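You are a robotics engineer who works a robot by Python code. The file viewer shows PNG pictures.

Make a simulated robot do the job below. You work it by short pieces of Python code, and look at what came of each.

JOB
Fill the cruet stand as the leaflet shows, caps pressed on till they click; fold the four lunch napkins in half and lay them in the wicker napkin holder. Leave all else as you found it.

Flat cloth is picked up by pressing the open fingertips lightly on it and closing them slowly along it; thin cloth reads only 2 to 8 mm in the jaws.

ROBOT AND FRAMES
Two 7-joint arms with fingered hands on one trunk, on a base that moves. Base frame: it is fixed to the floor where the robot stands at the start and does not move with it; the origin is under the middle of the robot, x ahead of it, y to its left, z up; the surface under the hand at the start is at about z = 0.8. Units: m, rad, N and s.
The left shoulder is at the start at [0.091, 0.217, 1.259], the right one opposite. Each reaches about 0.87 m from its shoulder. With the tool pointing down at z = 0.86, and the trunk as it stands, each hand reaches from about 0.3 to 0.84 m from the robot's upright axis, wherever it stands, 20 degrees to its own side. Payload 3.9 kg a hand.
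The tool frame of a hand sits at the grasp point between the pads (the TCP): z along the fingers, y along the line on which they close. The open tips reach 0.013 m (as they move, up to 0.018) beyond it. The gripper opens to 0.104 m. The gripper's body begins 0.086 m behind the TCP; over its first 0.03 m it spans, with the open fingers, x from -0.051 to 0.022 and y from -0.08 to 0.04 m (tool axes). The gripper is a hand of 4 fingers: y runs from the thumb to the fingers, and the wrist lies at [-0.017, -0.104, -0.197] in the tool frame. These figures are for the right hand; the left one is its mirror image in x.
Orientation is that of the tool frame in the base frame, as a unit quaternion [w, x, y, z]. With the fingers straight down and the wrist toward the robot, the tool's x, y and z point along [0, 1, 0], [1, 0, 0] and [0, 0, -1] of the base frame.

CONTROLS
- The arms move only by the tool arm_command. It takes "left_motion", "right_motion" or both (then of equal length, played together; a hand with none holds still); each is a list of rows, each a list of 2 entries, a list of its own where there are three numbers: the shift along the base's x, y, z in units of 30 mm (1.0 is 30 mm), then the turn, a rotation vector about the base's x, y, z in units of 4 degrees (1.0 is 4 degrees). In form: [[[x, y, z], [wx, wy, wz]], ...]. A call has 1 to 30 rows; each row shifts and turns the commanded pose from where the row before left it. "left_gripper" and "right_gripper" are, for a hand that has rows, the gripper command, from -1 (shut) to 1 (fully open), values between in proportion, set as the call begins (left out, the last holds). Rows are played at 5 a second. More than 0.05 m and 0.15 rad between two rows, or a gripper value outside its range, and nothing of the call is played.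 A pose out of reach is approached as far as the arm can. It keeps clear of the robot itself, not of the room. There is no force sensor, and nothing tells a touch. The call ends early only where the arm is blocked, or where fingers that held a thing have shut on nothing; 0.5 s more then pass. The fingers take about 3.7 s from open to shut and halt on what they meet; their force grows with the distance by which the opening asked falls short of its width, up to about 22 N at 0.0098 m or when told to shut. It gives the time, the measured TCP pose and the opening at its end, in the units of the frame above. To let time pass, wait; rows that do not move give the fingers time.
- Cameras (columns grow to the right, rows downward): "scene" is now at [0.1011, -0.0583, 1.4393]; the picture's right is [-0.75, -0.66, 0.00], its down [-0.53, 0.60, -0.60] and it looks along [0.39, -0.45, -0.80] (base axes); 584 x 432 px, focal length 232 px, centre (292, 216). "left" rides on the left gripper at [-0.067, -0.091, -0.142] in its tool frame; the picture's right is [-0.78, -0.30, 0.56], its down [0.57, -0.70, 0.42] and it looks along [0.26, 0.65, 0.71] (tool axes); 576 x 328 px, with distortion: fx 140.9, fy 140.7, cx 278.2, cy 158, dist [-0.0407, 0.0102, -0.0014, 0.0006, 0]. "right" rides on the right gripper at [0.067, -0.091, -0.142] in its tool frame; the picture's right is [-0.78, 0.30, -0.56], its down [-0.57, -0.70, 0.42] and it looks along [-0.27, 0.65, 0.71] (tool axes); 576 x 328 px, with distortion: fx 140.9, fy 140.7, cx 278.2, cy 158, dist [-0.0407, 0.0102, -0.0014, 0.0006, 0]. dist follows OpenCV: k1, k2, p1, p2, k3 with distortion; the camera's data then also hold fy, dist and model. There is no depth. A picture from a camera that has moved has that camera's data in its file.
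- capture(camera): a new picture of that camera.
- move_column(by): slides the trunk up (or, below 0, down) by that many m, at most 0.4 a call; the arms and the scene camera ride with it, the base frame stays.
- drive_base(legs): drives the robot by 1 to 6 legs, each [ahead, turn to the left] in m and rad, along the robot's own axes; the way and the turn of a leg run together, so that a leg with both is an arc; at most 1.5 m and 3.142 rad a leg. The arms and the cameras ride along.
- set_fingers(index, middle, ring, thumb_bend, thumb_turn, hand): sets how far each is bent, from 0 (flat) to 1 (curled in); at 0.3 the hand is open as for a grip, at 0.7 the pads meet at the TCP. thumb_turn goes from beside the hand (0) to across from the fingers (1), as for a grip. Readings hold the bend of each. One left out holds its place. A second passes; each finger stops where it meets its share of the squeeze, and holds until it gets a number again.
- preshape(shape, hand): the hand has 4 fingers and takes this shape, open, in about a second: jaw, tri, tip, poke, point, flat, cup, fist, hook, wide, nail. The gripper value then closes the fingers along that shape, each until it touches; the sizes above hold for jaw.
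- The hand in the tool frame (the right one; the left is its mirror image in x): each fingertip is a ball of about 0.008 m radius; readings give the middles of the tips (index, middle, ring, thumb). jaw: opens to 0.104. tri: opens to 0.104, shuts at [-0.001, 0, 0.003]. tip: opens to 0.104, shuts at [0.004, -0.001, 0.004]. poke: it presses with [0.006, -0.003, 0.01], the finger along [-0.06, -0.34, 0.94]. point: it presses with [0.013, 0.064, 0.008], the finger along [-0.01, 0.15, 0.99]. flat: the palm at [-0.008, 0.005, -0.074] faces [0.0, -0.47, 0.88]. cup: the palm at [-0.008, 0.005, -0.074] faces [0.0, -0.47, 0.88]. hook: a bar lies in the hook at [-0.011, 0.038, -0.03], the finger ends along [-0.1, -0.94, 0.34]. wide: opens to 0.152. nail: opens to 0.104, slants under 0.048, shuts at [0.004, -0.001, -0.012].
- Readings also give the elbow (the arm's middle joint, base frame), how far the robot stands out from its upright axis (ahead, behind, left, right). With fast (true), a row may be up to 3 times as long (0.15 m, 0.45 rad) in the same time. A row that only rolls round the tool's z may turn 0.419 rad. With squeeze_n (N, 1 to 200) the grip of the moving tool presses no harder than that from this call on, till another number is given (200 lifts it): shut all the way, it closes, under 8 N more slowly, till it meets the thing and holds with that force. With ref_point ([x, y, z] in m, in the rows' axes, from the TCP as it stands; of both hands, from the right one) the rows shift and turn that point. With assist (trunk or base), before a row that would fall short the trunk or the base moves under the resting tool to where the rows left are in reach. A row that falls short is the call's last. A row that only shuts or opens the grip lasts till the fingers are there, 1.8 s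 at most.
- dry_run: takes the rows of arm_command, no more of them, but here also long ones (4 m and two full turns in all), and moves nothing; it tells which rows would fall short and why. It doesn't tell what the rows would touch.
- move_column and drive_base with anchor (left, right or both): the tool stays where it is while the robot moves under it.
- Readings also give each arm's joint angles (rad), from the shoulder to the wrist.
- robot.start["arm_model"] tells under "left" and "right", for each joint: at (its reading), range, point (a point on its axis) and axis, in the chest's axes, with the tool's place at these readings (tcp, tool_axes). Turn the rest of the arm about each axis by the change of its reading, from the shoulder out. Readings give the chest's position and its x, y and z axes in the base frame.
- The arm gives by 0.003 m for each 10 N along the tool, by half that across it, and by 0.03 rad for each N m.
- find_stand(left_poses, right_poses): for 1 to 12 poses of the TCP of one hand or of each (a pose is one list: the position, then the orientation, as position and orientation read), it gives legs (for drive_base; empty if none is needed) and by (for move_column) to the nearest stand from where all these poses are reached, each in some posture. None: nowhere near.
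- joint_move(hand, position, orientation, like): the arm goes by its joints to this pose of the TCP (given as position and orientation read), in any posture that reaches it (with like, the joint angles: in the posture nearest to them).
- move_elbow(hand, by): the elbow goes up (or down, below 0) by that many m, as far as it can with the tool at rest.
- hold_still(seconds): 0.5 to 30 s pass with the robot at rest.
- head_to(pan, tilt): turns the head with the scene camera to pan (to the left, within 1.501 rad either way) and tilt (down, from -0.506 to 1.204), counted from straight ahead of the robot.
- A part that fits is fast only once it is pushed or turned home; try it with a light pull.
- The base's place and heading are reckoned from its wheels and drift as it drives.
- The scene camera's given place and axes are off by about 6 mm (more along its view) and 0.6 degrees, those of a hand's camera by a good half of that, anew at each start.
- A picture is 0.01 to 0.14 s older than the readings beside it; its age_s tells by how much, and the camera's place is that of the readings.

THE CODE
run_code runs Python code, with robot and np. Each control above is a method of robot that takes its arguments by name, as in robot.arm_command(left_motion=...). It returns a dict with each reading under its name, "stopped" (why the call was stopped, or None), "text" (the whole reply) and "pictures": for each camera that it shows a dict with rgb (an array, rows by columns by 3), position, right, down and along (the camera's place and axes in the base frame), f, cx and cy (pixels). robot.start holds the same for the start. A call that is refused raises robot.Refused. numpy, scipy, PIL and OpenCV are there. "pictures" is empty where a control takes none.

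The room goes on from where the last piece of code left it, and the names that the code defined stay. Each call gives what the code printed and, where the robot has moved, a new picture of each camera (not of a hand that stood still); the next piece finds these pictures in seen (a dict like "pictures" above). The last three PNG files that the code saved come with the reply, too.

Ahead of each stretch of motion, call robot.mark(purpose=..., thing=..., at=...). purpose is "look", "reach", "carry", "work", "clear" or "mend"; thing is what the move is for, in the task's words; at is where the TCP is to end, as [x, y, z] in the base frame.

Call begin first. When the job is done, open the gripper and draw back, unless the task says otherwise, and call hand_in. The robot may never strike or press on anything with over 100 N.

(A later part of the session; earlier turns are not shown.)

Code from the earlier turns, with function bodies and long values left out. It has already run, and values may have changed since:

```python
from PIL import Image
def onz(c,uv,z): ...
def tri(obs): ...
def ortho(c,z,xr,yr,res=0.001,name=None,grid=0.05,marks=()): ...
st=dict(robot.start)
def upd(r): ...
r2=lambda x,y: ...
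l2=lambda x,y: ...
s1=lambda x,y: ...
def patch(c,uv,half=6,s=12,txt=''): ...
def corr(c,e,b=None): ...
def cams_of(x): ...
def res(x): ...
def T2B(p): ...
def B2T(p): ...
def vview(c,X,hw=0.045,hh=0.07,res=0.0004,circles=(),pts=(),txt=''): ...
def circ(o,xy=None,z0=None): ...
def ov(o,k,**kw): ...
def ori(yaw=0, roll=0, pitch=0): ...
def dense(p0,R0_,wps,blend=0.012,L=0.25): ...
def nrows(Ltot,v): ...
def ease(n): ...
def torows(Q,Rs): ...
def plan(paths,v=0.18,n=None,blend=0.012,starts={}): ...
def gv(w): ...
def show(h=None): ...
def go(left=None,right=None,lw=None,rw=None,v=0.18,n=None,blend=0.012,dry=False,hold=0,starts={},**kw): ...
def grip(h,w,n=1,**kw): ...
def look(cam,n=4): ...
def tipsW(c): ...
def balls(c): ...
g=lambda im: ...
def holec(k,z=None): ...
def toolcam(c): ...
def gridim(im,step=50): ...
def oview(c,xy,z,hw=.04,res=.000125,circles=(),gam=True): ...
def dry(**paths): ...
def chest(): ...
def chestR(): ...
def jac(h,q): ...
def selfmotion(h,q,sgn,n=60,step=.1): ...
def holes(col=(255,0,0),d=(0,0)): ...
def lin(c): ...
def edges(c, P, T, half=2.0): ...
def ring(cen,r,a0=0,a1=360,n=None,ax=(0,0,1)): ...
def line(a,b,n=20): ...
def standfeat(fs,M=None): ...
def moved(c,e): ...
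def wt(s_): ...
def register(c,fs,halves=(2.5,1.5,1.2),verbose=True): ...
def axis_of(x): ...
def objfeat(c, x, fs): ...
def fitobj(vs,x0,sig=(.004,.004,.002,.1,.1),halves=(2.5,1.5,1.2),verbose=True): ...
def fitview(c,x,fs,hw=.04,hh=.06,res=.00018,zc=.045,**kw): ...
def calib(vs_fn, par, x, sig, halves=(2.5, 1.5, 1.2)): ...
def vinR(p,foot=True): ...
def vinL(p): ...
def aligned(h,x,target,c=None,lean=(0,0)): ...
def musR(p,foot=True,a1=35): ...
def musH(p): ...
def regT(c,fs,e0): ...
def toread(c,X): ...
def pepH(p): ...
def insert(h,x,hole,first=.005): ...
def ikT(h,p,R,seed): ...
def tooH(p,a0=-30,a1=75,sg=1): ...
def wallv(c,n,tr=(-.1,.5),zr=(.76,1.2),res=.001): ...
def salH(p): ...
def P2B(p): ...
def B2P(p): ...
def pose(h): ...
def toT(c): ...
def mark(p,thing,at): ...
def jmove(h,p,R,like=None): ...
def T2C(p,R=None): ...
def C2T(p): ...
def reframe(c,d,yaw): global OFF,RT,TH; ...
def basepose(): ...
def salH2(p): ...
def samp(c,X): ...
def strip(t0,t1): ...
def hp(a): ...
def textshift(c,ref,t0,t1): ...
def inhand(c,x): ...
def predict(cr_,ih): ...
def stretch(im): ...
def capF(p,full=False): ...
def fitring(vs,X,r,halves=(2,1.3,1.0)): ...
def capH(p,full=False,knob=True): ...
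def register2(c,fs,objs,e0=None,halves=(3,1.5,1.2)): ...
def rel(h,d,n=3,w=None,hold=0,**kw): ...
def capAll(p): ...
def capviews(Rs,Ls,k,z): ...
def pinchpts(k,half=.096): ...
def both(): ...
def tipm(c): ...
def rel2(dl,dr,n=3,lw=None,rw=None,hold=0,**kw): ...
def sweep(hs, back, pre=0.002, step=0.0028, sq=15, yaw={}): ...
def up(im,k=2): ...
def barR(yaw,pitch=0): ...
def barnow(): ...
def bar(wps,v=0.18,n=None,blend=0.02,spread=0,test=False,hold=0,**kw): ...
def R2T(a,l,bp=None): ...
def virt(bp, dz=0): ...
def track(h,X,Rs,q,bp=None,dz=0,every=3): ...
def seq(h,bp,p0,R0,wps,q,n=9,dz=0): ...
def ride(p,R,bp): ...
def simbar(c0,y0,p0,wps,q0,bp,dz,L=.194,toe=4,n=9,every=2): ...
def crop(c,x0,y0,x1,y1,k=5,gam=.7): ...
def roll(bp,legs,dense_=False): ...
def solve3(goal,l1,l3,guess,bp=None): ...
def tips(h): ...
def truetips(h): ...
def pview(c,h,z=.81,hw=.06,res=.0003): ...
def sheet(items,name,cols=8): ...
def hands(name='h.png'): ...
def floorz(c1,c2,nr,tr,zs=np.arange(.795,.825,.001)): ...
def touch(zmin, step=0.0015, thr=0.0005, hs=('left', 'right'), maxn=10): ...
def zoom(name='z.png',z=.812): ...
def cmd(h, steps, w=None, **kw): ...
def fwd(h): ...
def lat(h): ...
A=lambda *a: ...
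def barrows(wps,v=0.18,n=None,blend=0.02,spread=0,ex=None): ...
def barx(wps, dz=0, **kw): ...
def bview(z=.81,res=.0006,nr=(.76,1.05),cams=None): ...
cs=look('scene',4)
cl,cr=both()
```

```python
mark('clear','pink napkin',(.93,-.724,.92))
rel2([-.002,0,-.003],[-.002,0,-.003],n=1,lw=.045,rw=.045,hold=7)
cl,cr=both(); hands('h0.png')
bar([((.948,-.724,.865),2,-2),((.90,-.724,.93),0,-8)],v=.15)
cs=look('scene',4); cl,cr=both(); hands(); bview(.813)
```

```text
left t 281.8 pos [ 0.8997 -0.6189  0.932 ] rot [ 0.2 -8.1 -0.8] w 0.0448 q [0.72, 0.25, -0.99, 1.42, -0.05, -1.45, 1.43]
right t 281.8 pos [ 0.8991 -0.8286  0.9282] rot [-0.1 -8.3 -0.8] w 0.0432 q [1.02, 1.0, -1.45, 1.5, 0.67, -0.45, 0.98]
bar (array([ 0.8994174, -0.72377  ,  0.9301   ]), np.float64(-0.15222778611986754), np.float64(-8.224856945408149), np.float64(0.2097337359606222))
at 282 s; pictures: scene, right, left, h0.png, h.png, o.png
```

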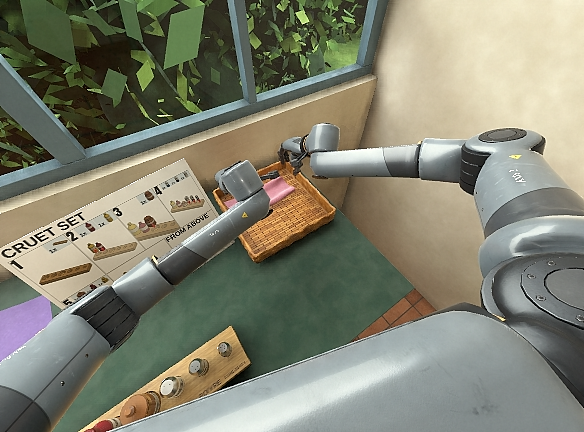

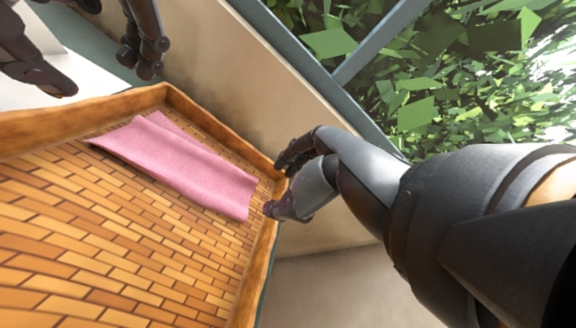

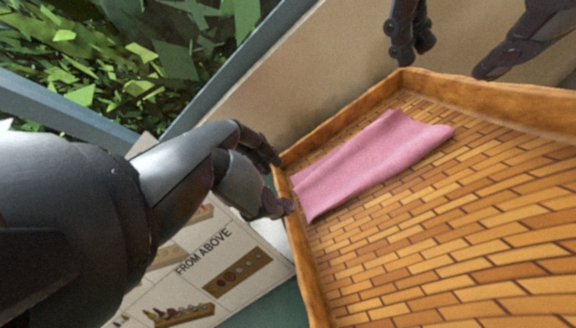

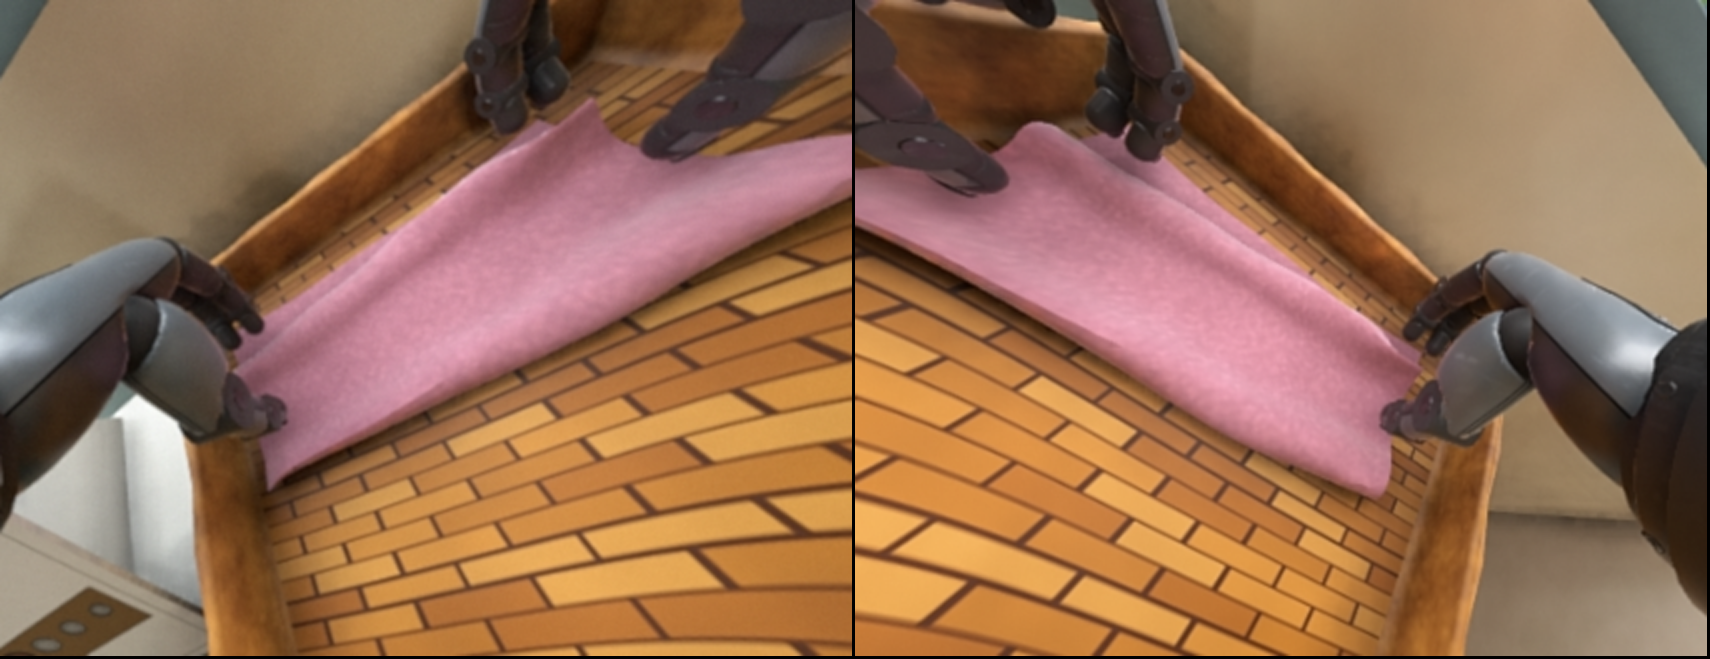

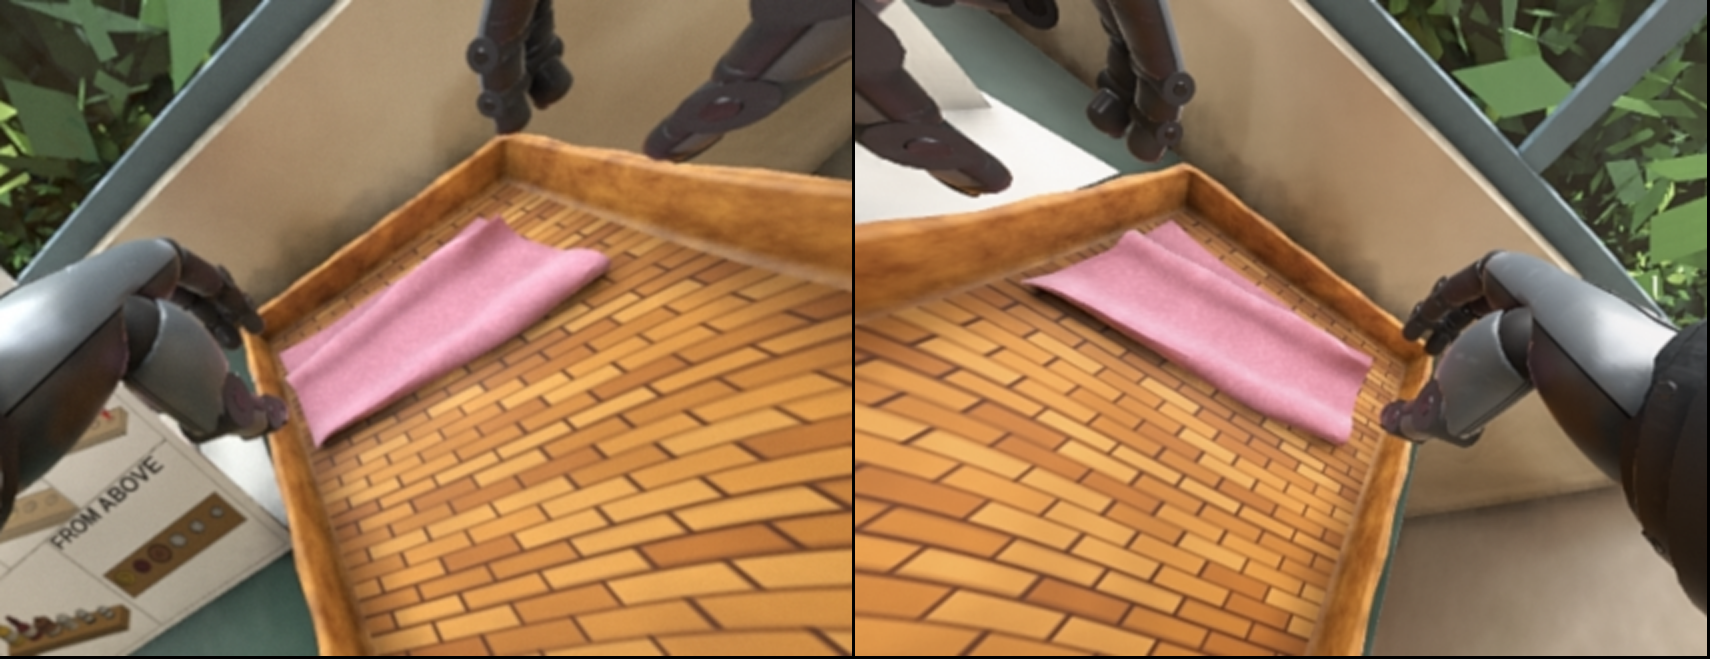

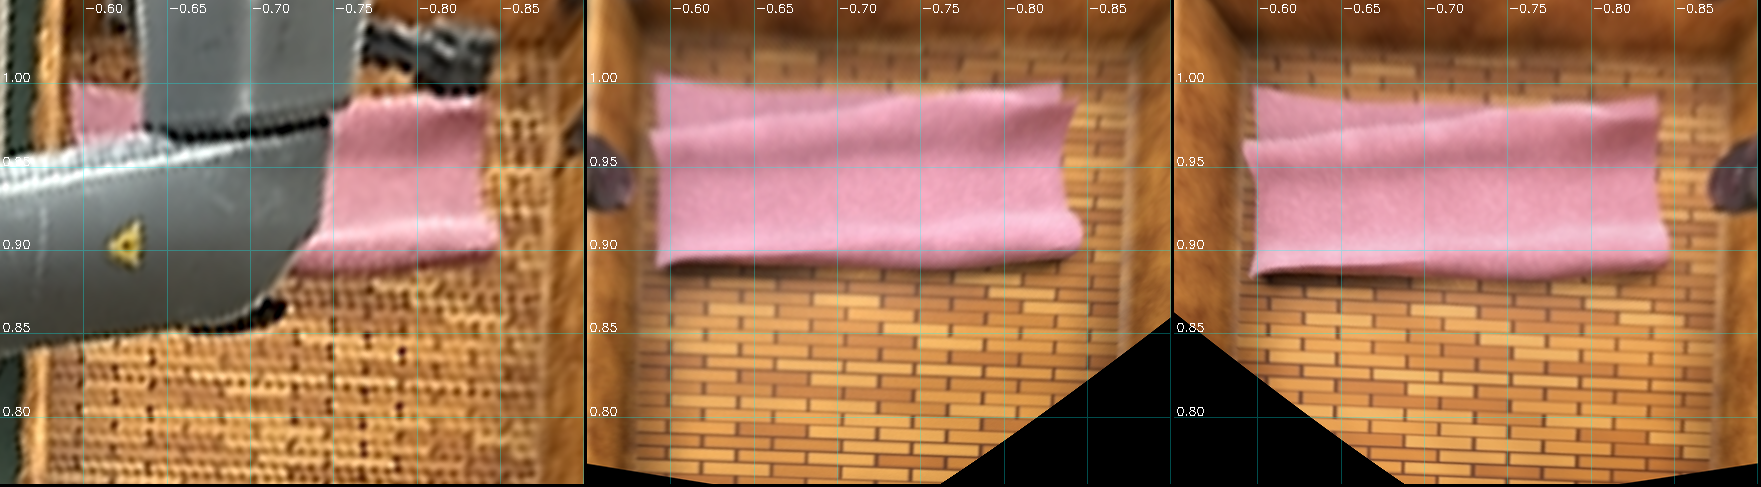

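```python
cl=look('left',12); cr=look('right',10)
def enh(im,lo=110,hi=250):
    return np.clip((im.astype(float)-lo)/(hi-lo)*255,0,255).astype(np.uint8)
Image.fromarray(crop(cr,75,95,275,230,7,1.8)).save('r.png'); Image.fromarray(crop(cl,280,95,465,230,7,1.8)).save('l.png')
```

```text
at 282 s; pictures: r.png, l.png
```

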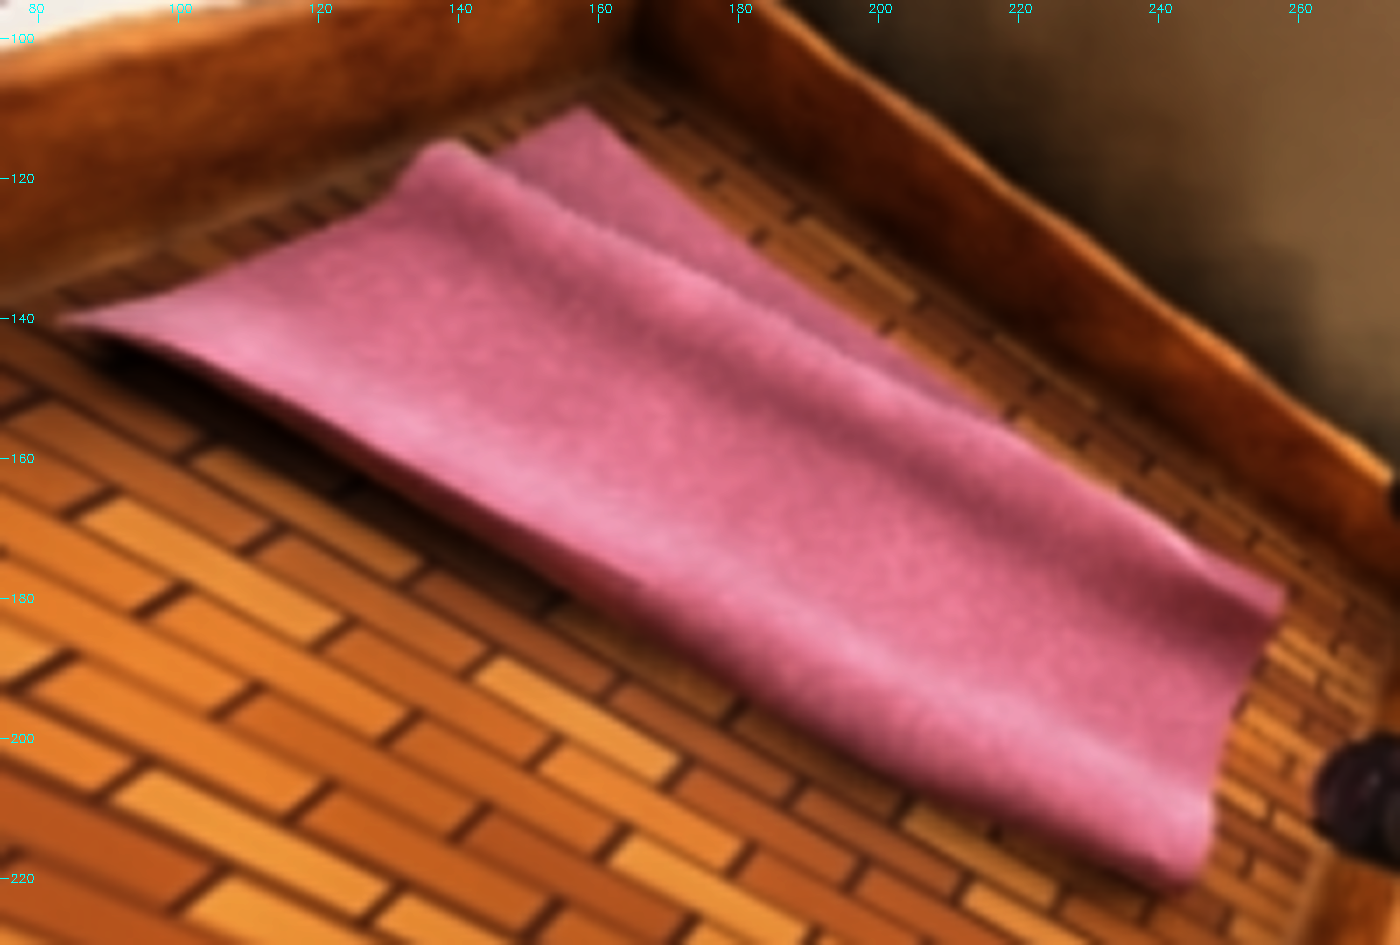

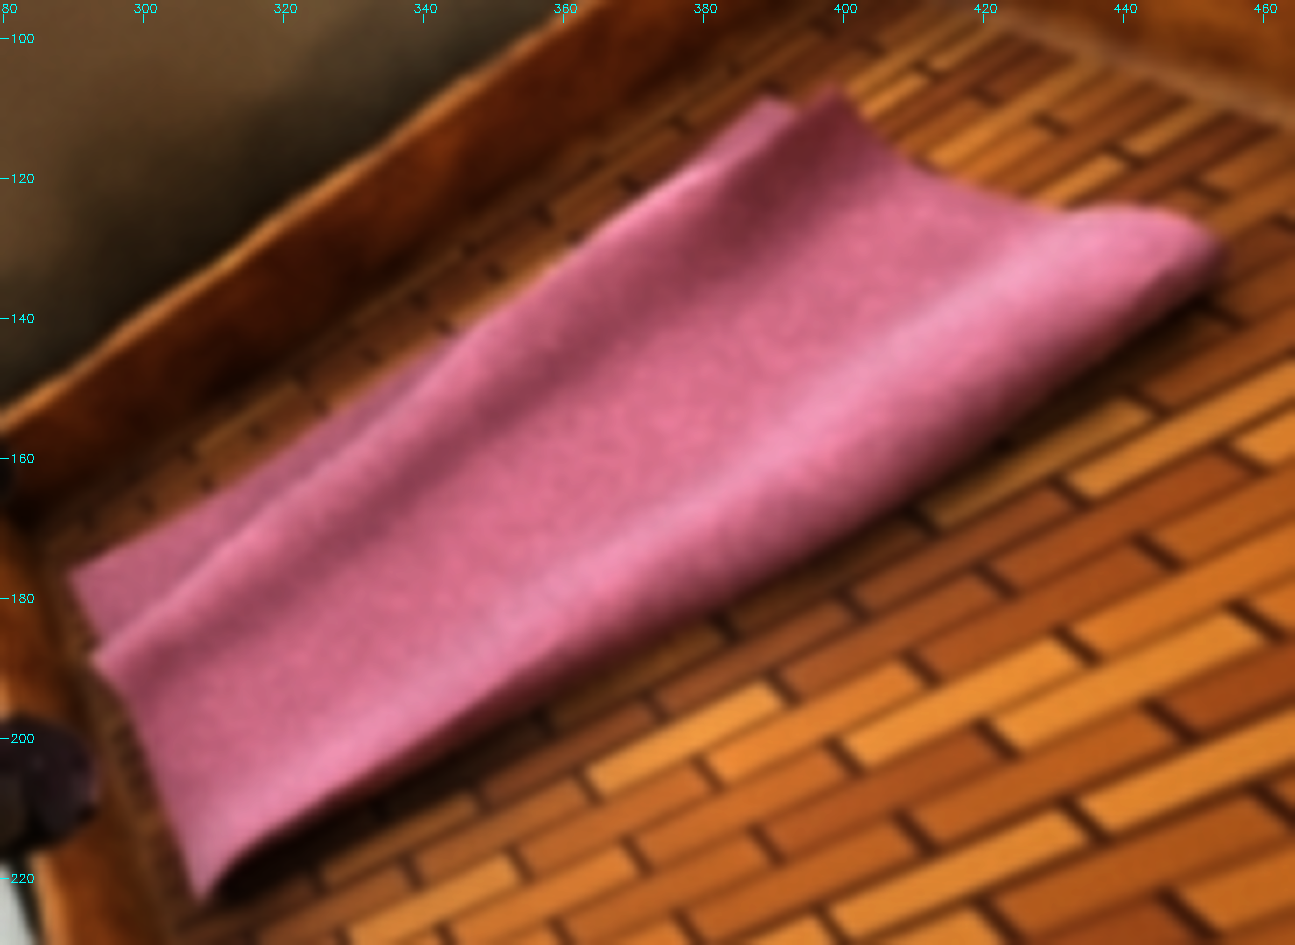

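```python
for nm,a,b in(('apexL',(292.5,189),(137,115)),('apexR',(399,107),(257,183)),('botL',(289,176.5),(158,109.5)),('botR',(389,108),(258.5,179)),('foldL',(308,223),(82,140)),('foldR',(455,130),(243,221)),('footL',(299,196),(127,125)),('footR',(411,119),(252,193))):
    X,e=tri([(cl,A(*a)),(cr,A(*b))]); print(nm,X,e)
cs=look('scene',12); Image.fromarray(crop(cs,215,160,315,225,12,1.3)).save('s.png')
```

```text
apexL [ 0.9691 -0.5869  0.8087] [array([0.9, 1.1]), array([ 1.1, -1.4])]
apexR [ 0.9791 -0.8383  0.8196] [array([1.5, 1.3]), array([ 0.7, -1.4])]
botL [ 1.0168 -0.5849  0.7959] [array([0.7, 0.8]), array([ 0.7, -1. ])]
botR [ 1.0157 -0.8474  0.79  ] [array([1.4, 1.2]), array([ 0.7, -1.3])]
foldL [ 0.888  -0.5918  0.8104] [array([1. , 1.6]), array([ 2.3, -1.7])]
foldR [ 0.8947 -0.8423  0.8154] [array([3. , 1.7]), array([ 0.9, -2. ])]
footL [ 0.9434 -0.5956  0.8093] [array([1.4, 1.8]), array([ 1.8, -2.2])]
footR [ 0.9647 -0.8443  0.794 ] [array([0.4, 0.4]), array([ 0.2, -0.4])]
at 282 s; pictures: s.png
```

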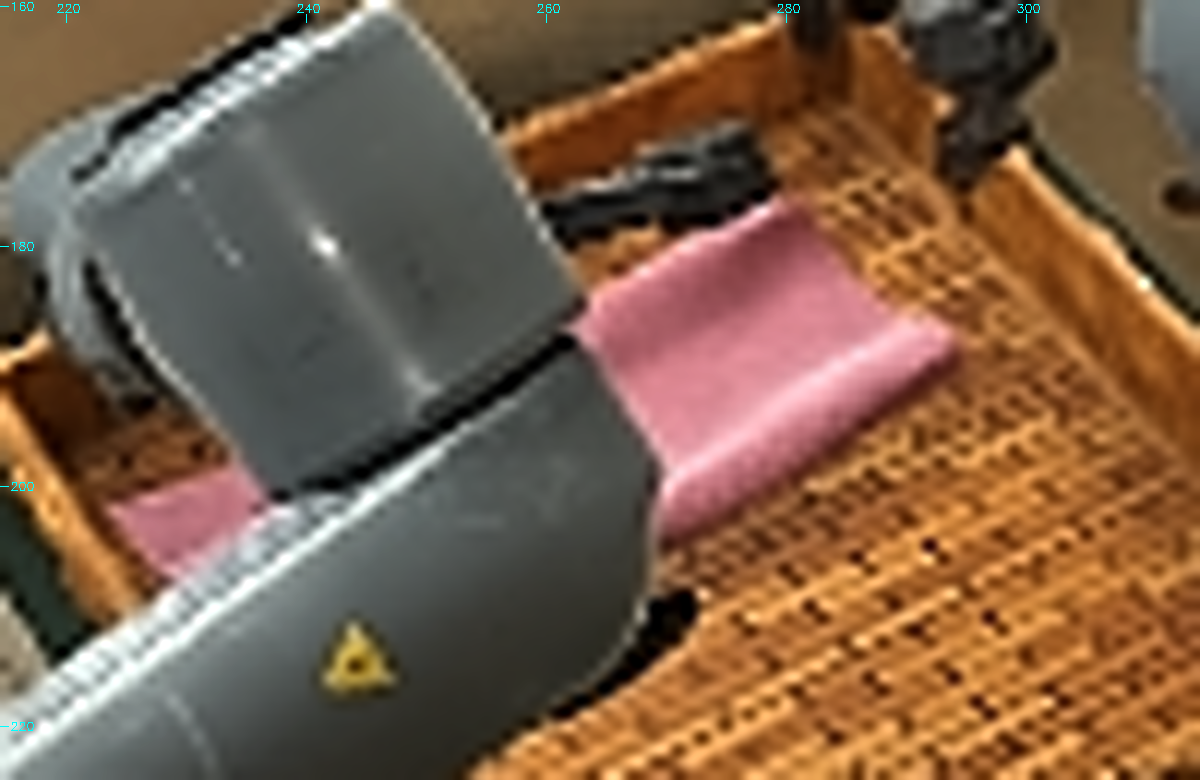

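```python
mark('mend','pink napkin',(.948,-.724,.824))
go(left=[((.94,-.628,.865),ori(0,0,0)),(.947,-.628,.8235)],right=[((.944,-.822,.862),ori(3,0,0)),(.951,-.822,.825)],lw=.032,rw=.032,v=.12,hold=1)
cl,cr=both(); hands(); zoom()
```

```text
left t 283.8 pos [ 0.9471 -0.6281  0.8238] rot [-0.2  0.1  0. ] w 0.0328 q [0.84, 0.07, -1.02, 0.8, 0.12, -1.08, 1.42]
right t 283.8 pos [ 0.9509 -0.822   0.825 ] rot [0.1 0.1 3. ] w 0.0324 q [1.12, 0.48, -1.57, 0.71, 1.52, -0.4, 0.14]
at 284 s; pictures: scene, right, left, h.png, z.png
```

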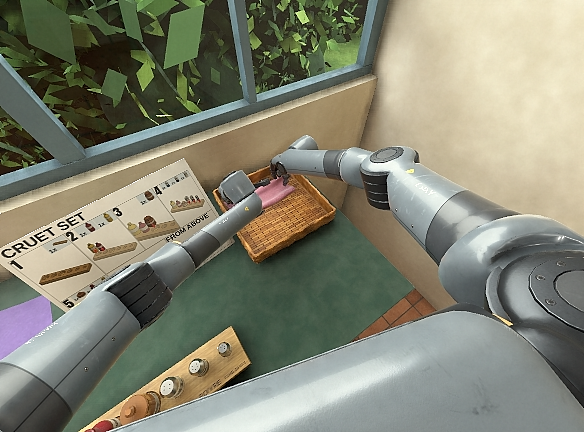

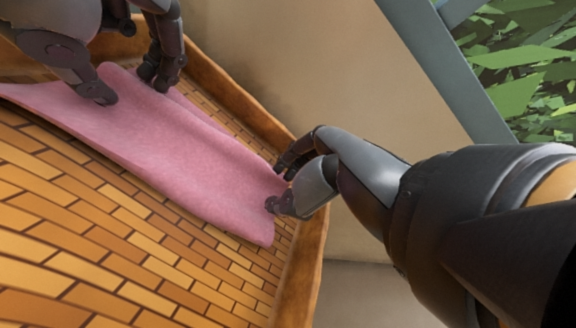

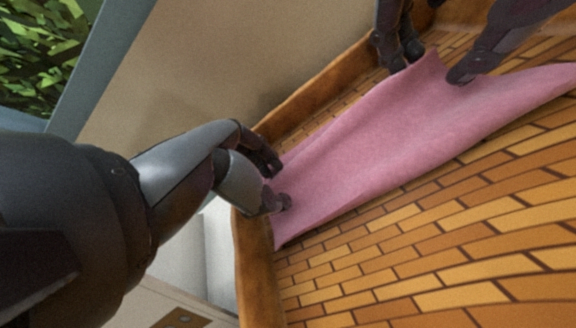

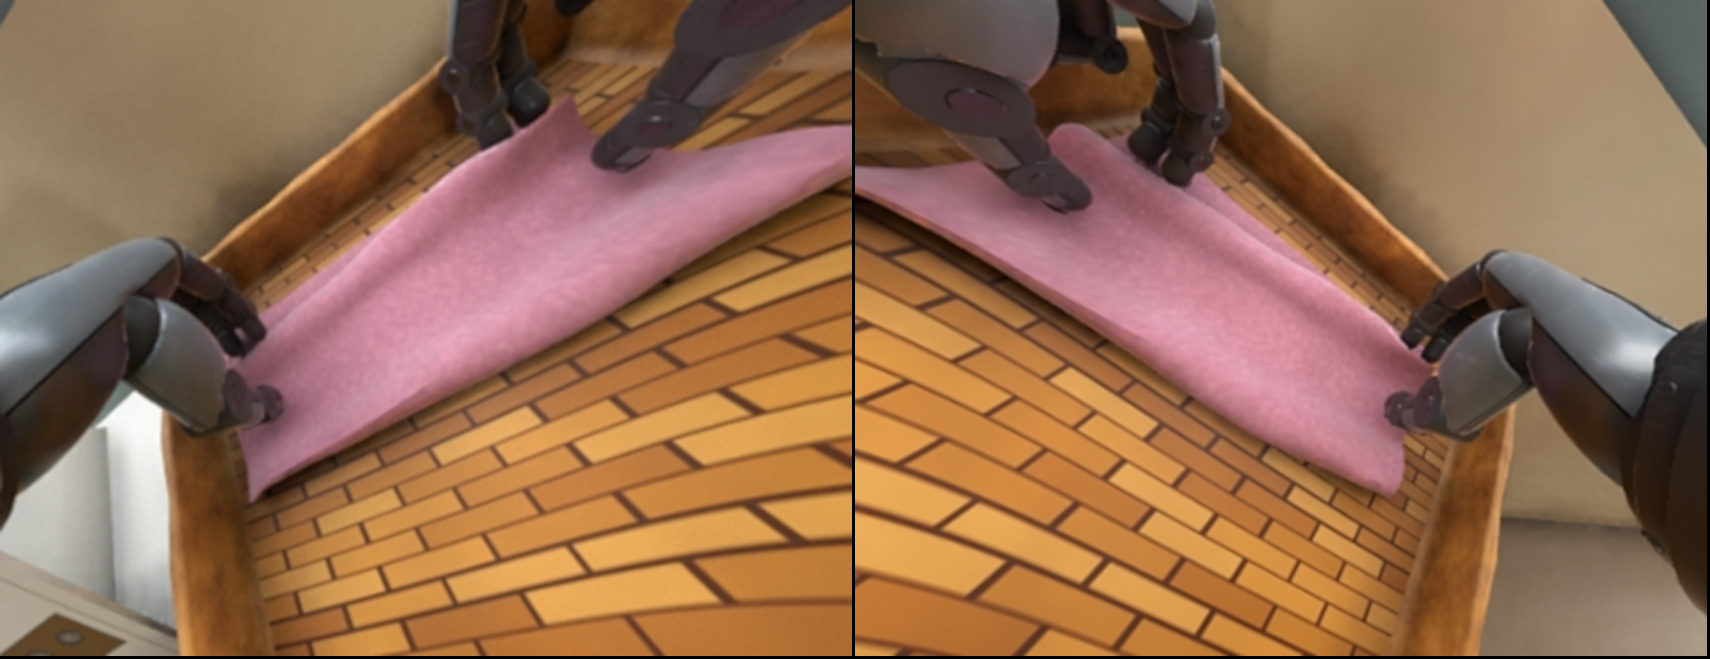

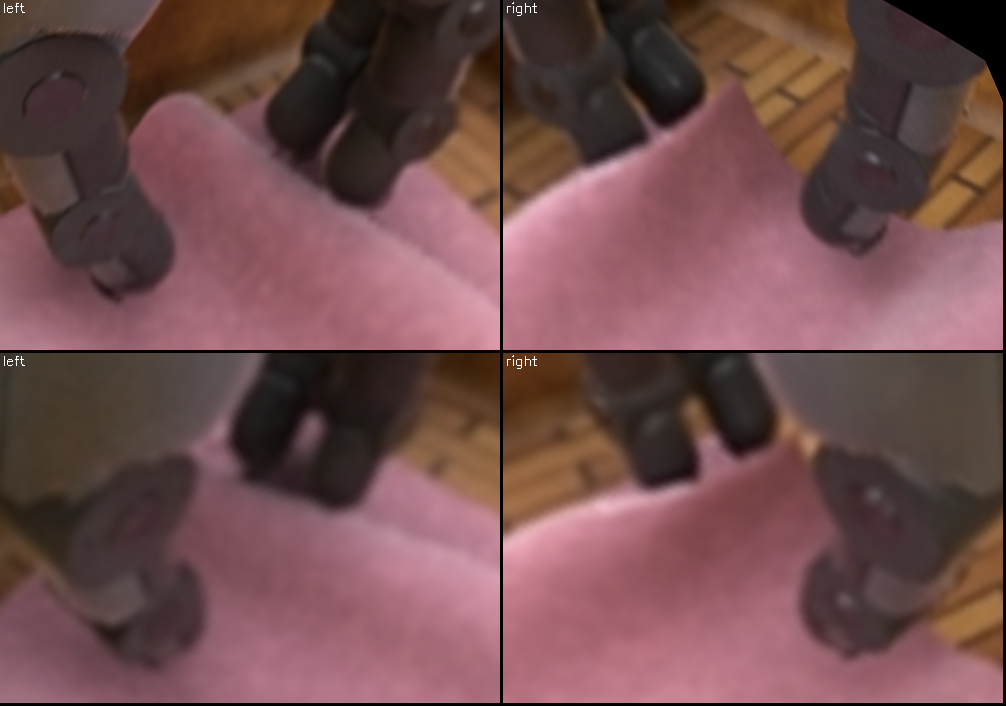

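```python
print(rel2([0,0,-.0015],[0,0,0],n=1,lw=0,rw=0,hold=8,squeeze_n=22)); print(st['left_width'],st['right_width'],st['left_fingertips'],st['right_fingertips'])
cl,cr=both(); hands(); zoom()
```

```text
(array([ 0.947372  , -0.62905566,  0.8239    ]), array([ 0.950758  , -0.82135562,  0.8246    ]))
0.0 0.0 [[-0.0071, 0.0035, 0.0041], [0.0115, 0.0018, 0.0029], [0.0295, -0.007, -0.0574], [0.0004, -0.0086, 0.0038]] [[0.0075, 0.003, 0.0041], [-0.0109, 0.0007, 0.0036], [-0.0297, -0.0076, -0.058], [-0.0015, -0.0108, 0.003]]
at 287 s; pictures: scene, right, left, h.png, z.png
```

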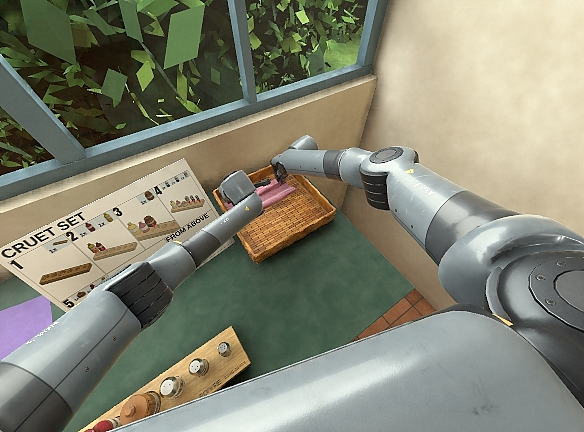

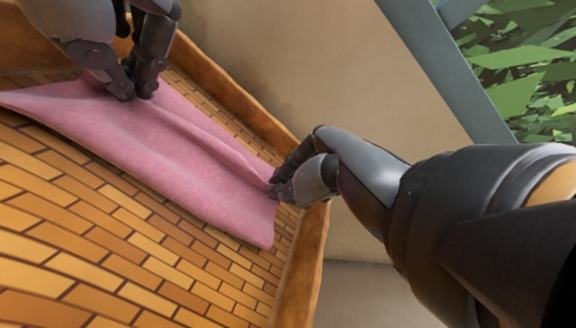

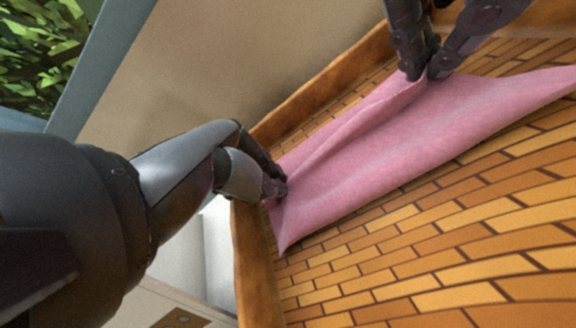

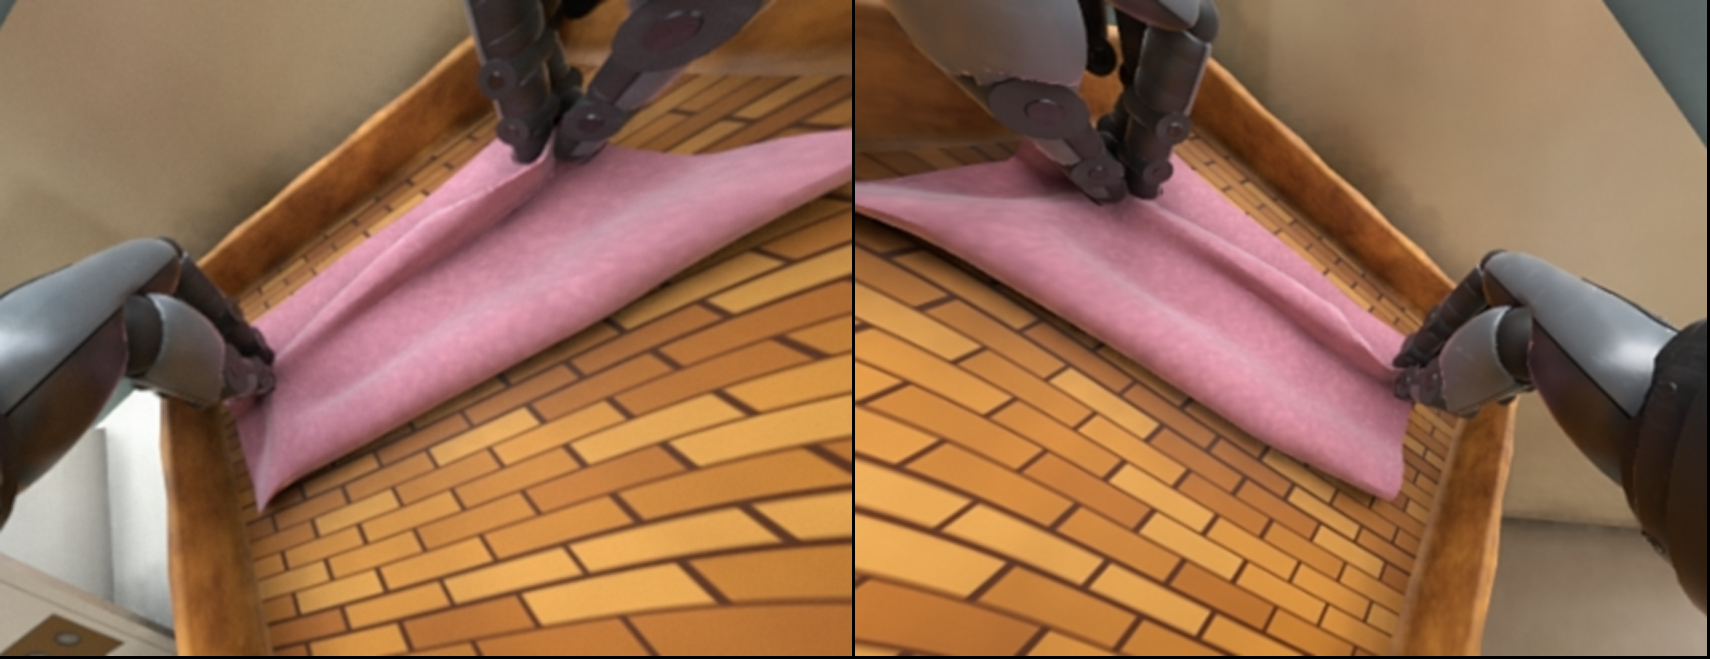

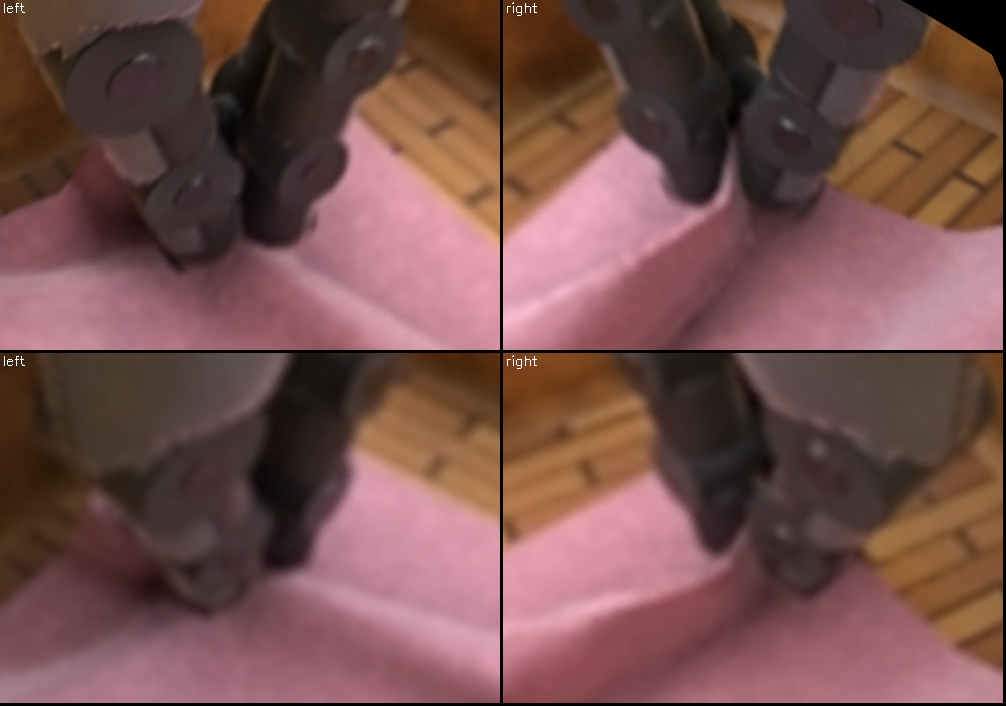

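```python
rel2([-.004,0,.042],[-.004,0,.042],n=5,hold=1); show()
cl,cr=both(); hands()
```

```text
left t 288.4 pos [ 0.9438 -0.6282  0.8639] rot [-0.2  0.1  0. ] w 0.0 q [0.82, 0.12, -0.97, 0.98, 0.12, -1.21, 1.38]
right t 288.4 pos [ 0.9471 -0.8224  0.867 ] rot [0.1 0.1 3. ] w 0.0 q [1.2, 0.64, -1.67, 0.97, 1.4, -0.4, 0.4]
at 289 s; pictures: scene, right, left, h.png
```

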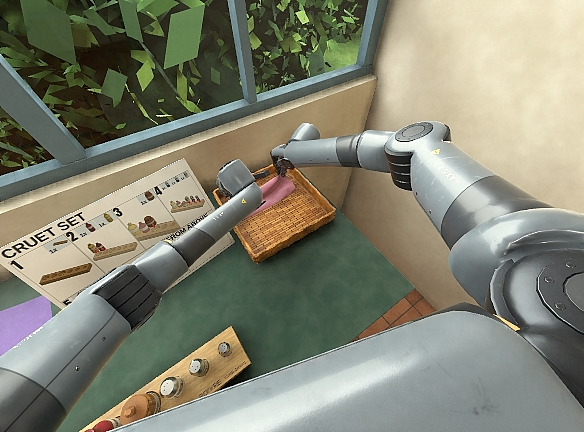

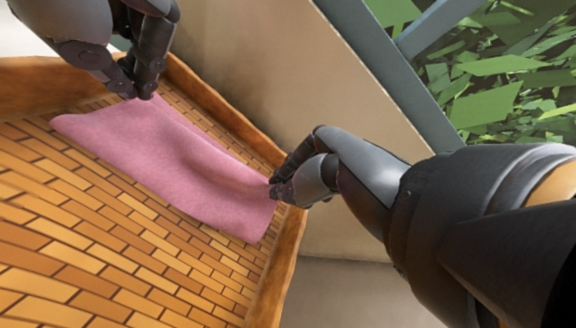

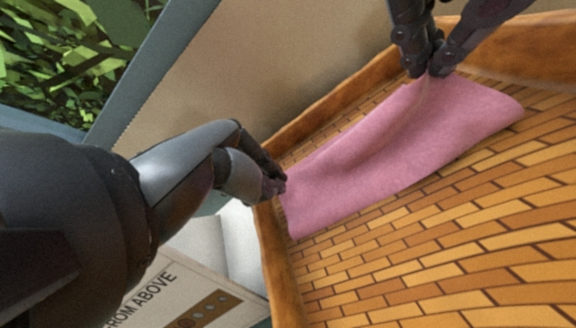

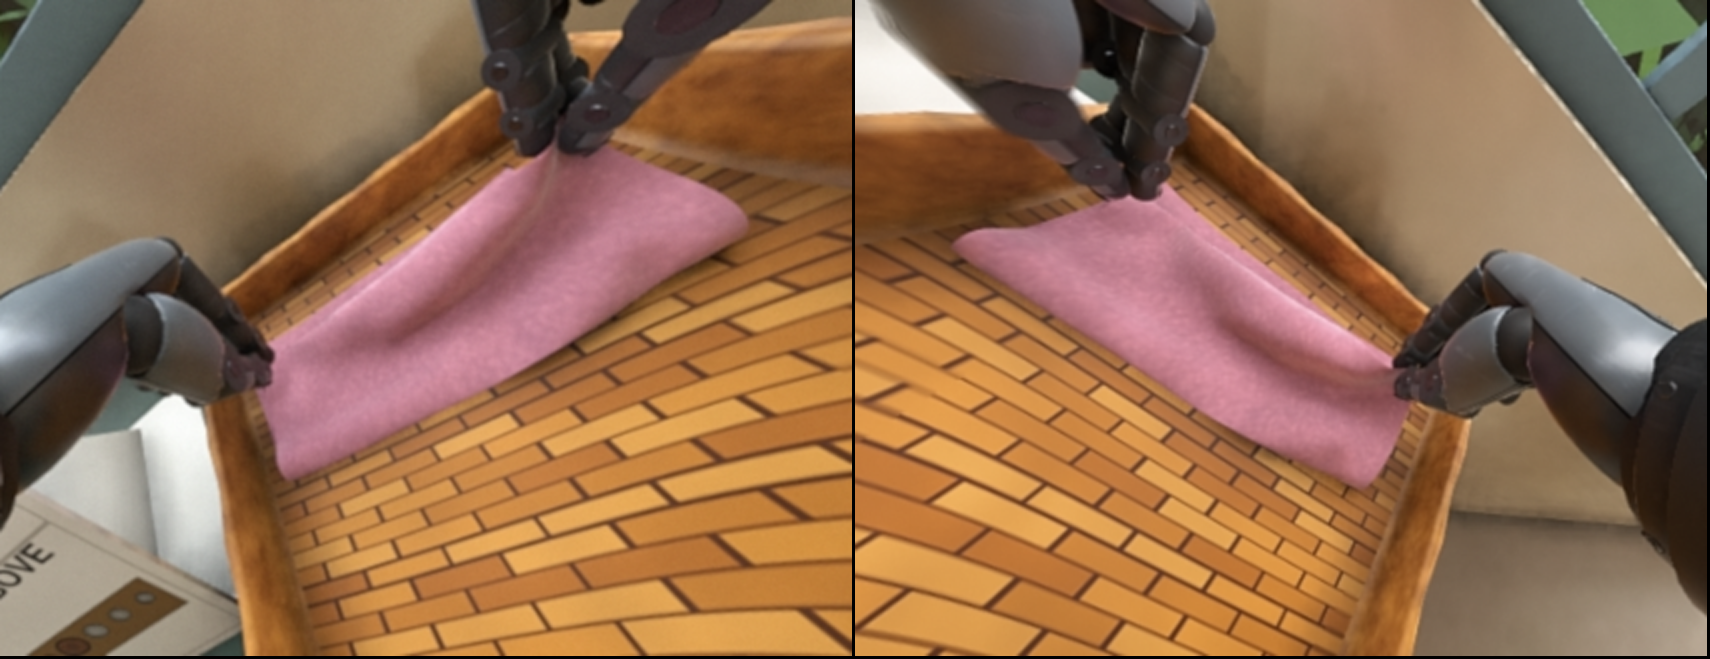

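```python
go(left=[((.92,-.615,.915),ori(0,0,0))],lw=.04,v=.12,hold=1)
cl=look('left',12); cr=look('right',10); cs=look('scene',8)
Image.fromarray(crop(cr,40,70,295,255,5,1.6)).save('r.png'); Image.fromarray(crop(cl,260,60,500,235,5,1.6)).save('l.png'); bview(.813)
```

```text
left t 290.7 pos [ 0.9202 -0.6151  0.9148] rot [-0.2 -0.   0. ] w 0.0404 q [0.77, 0.22, -0.93, 1.29, 0.12, -1.4, 1.36]
at 291 s; pictures: scene, left, r.png, l.png, o.png
```

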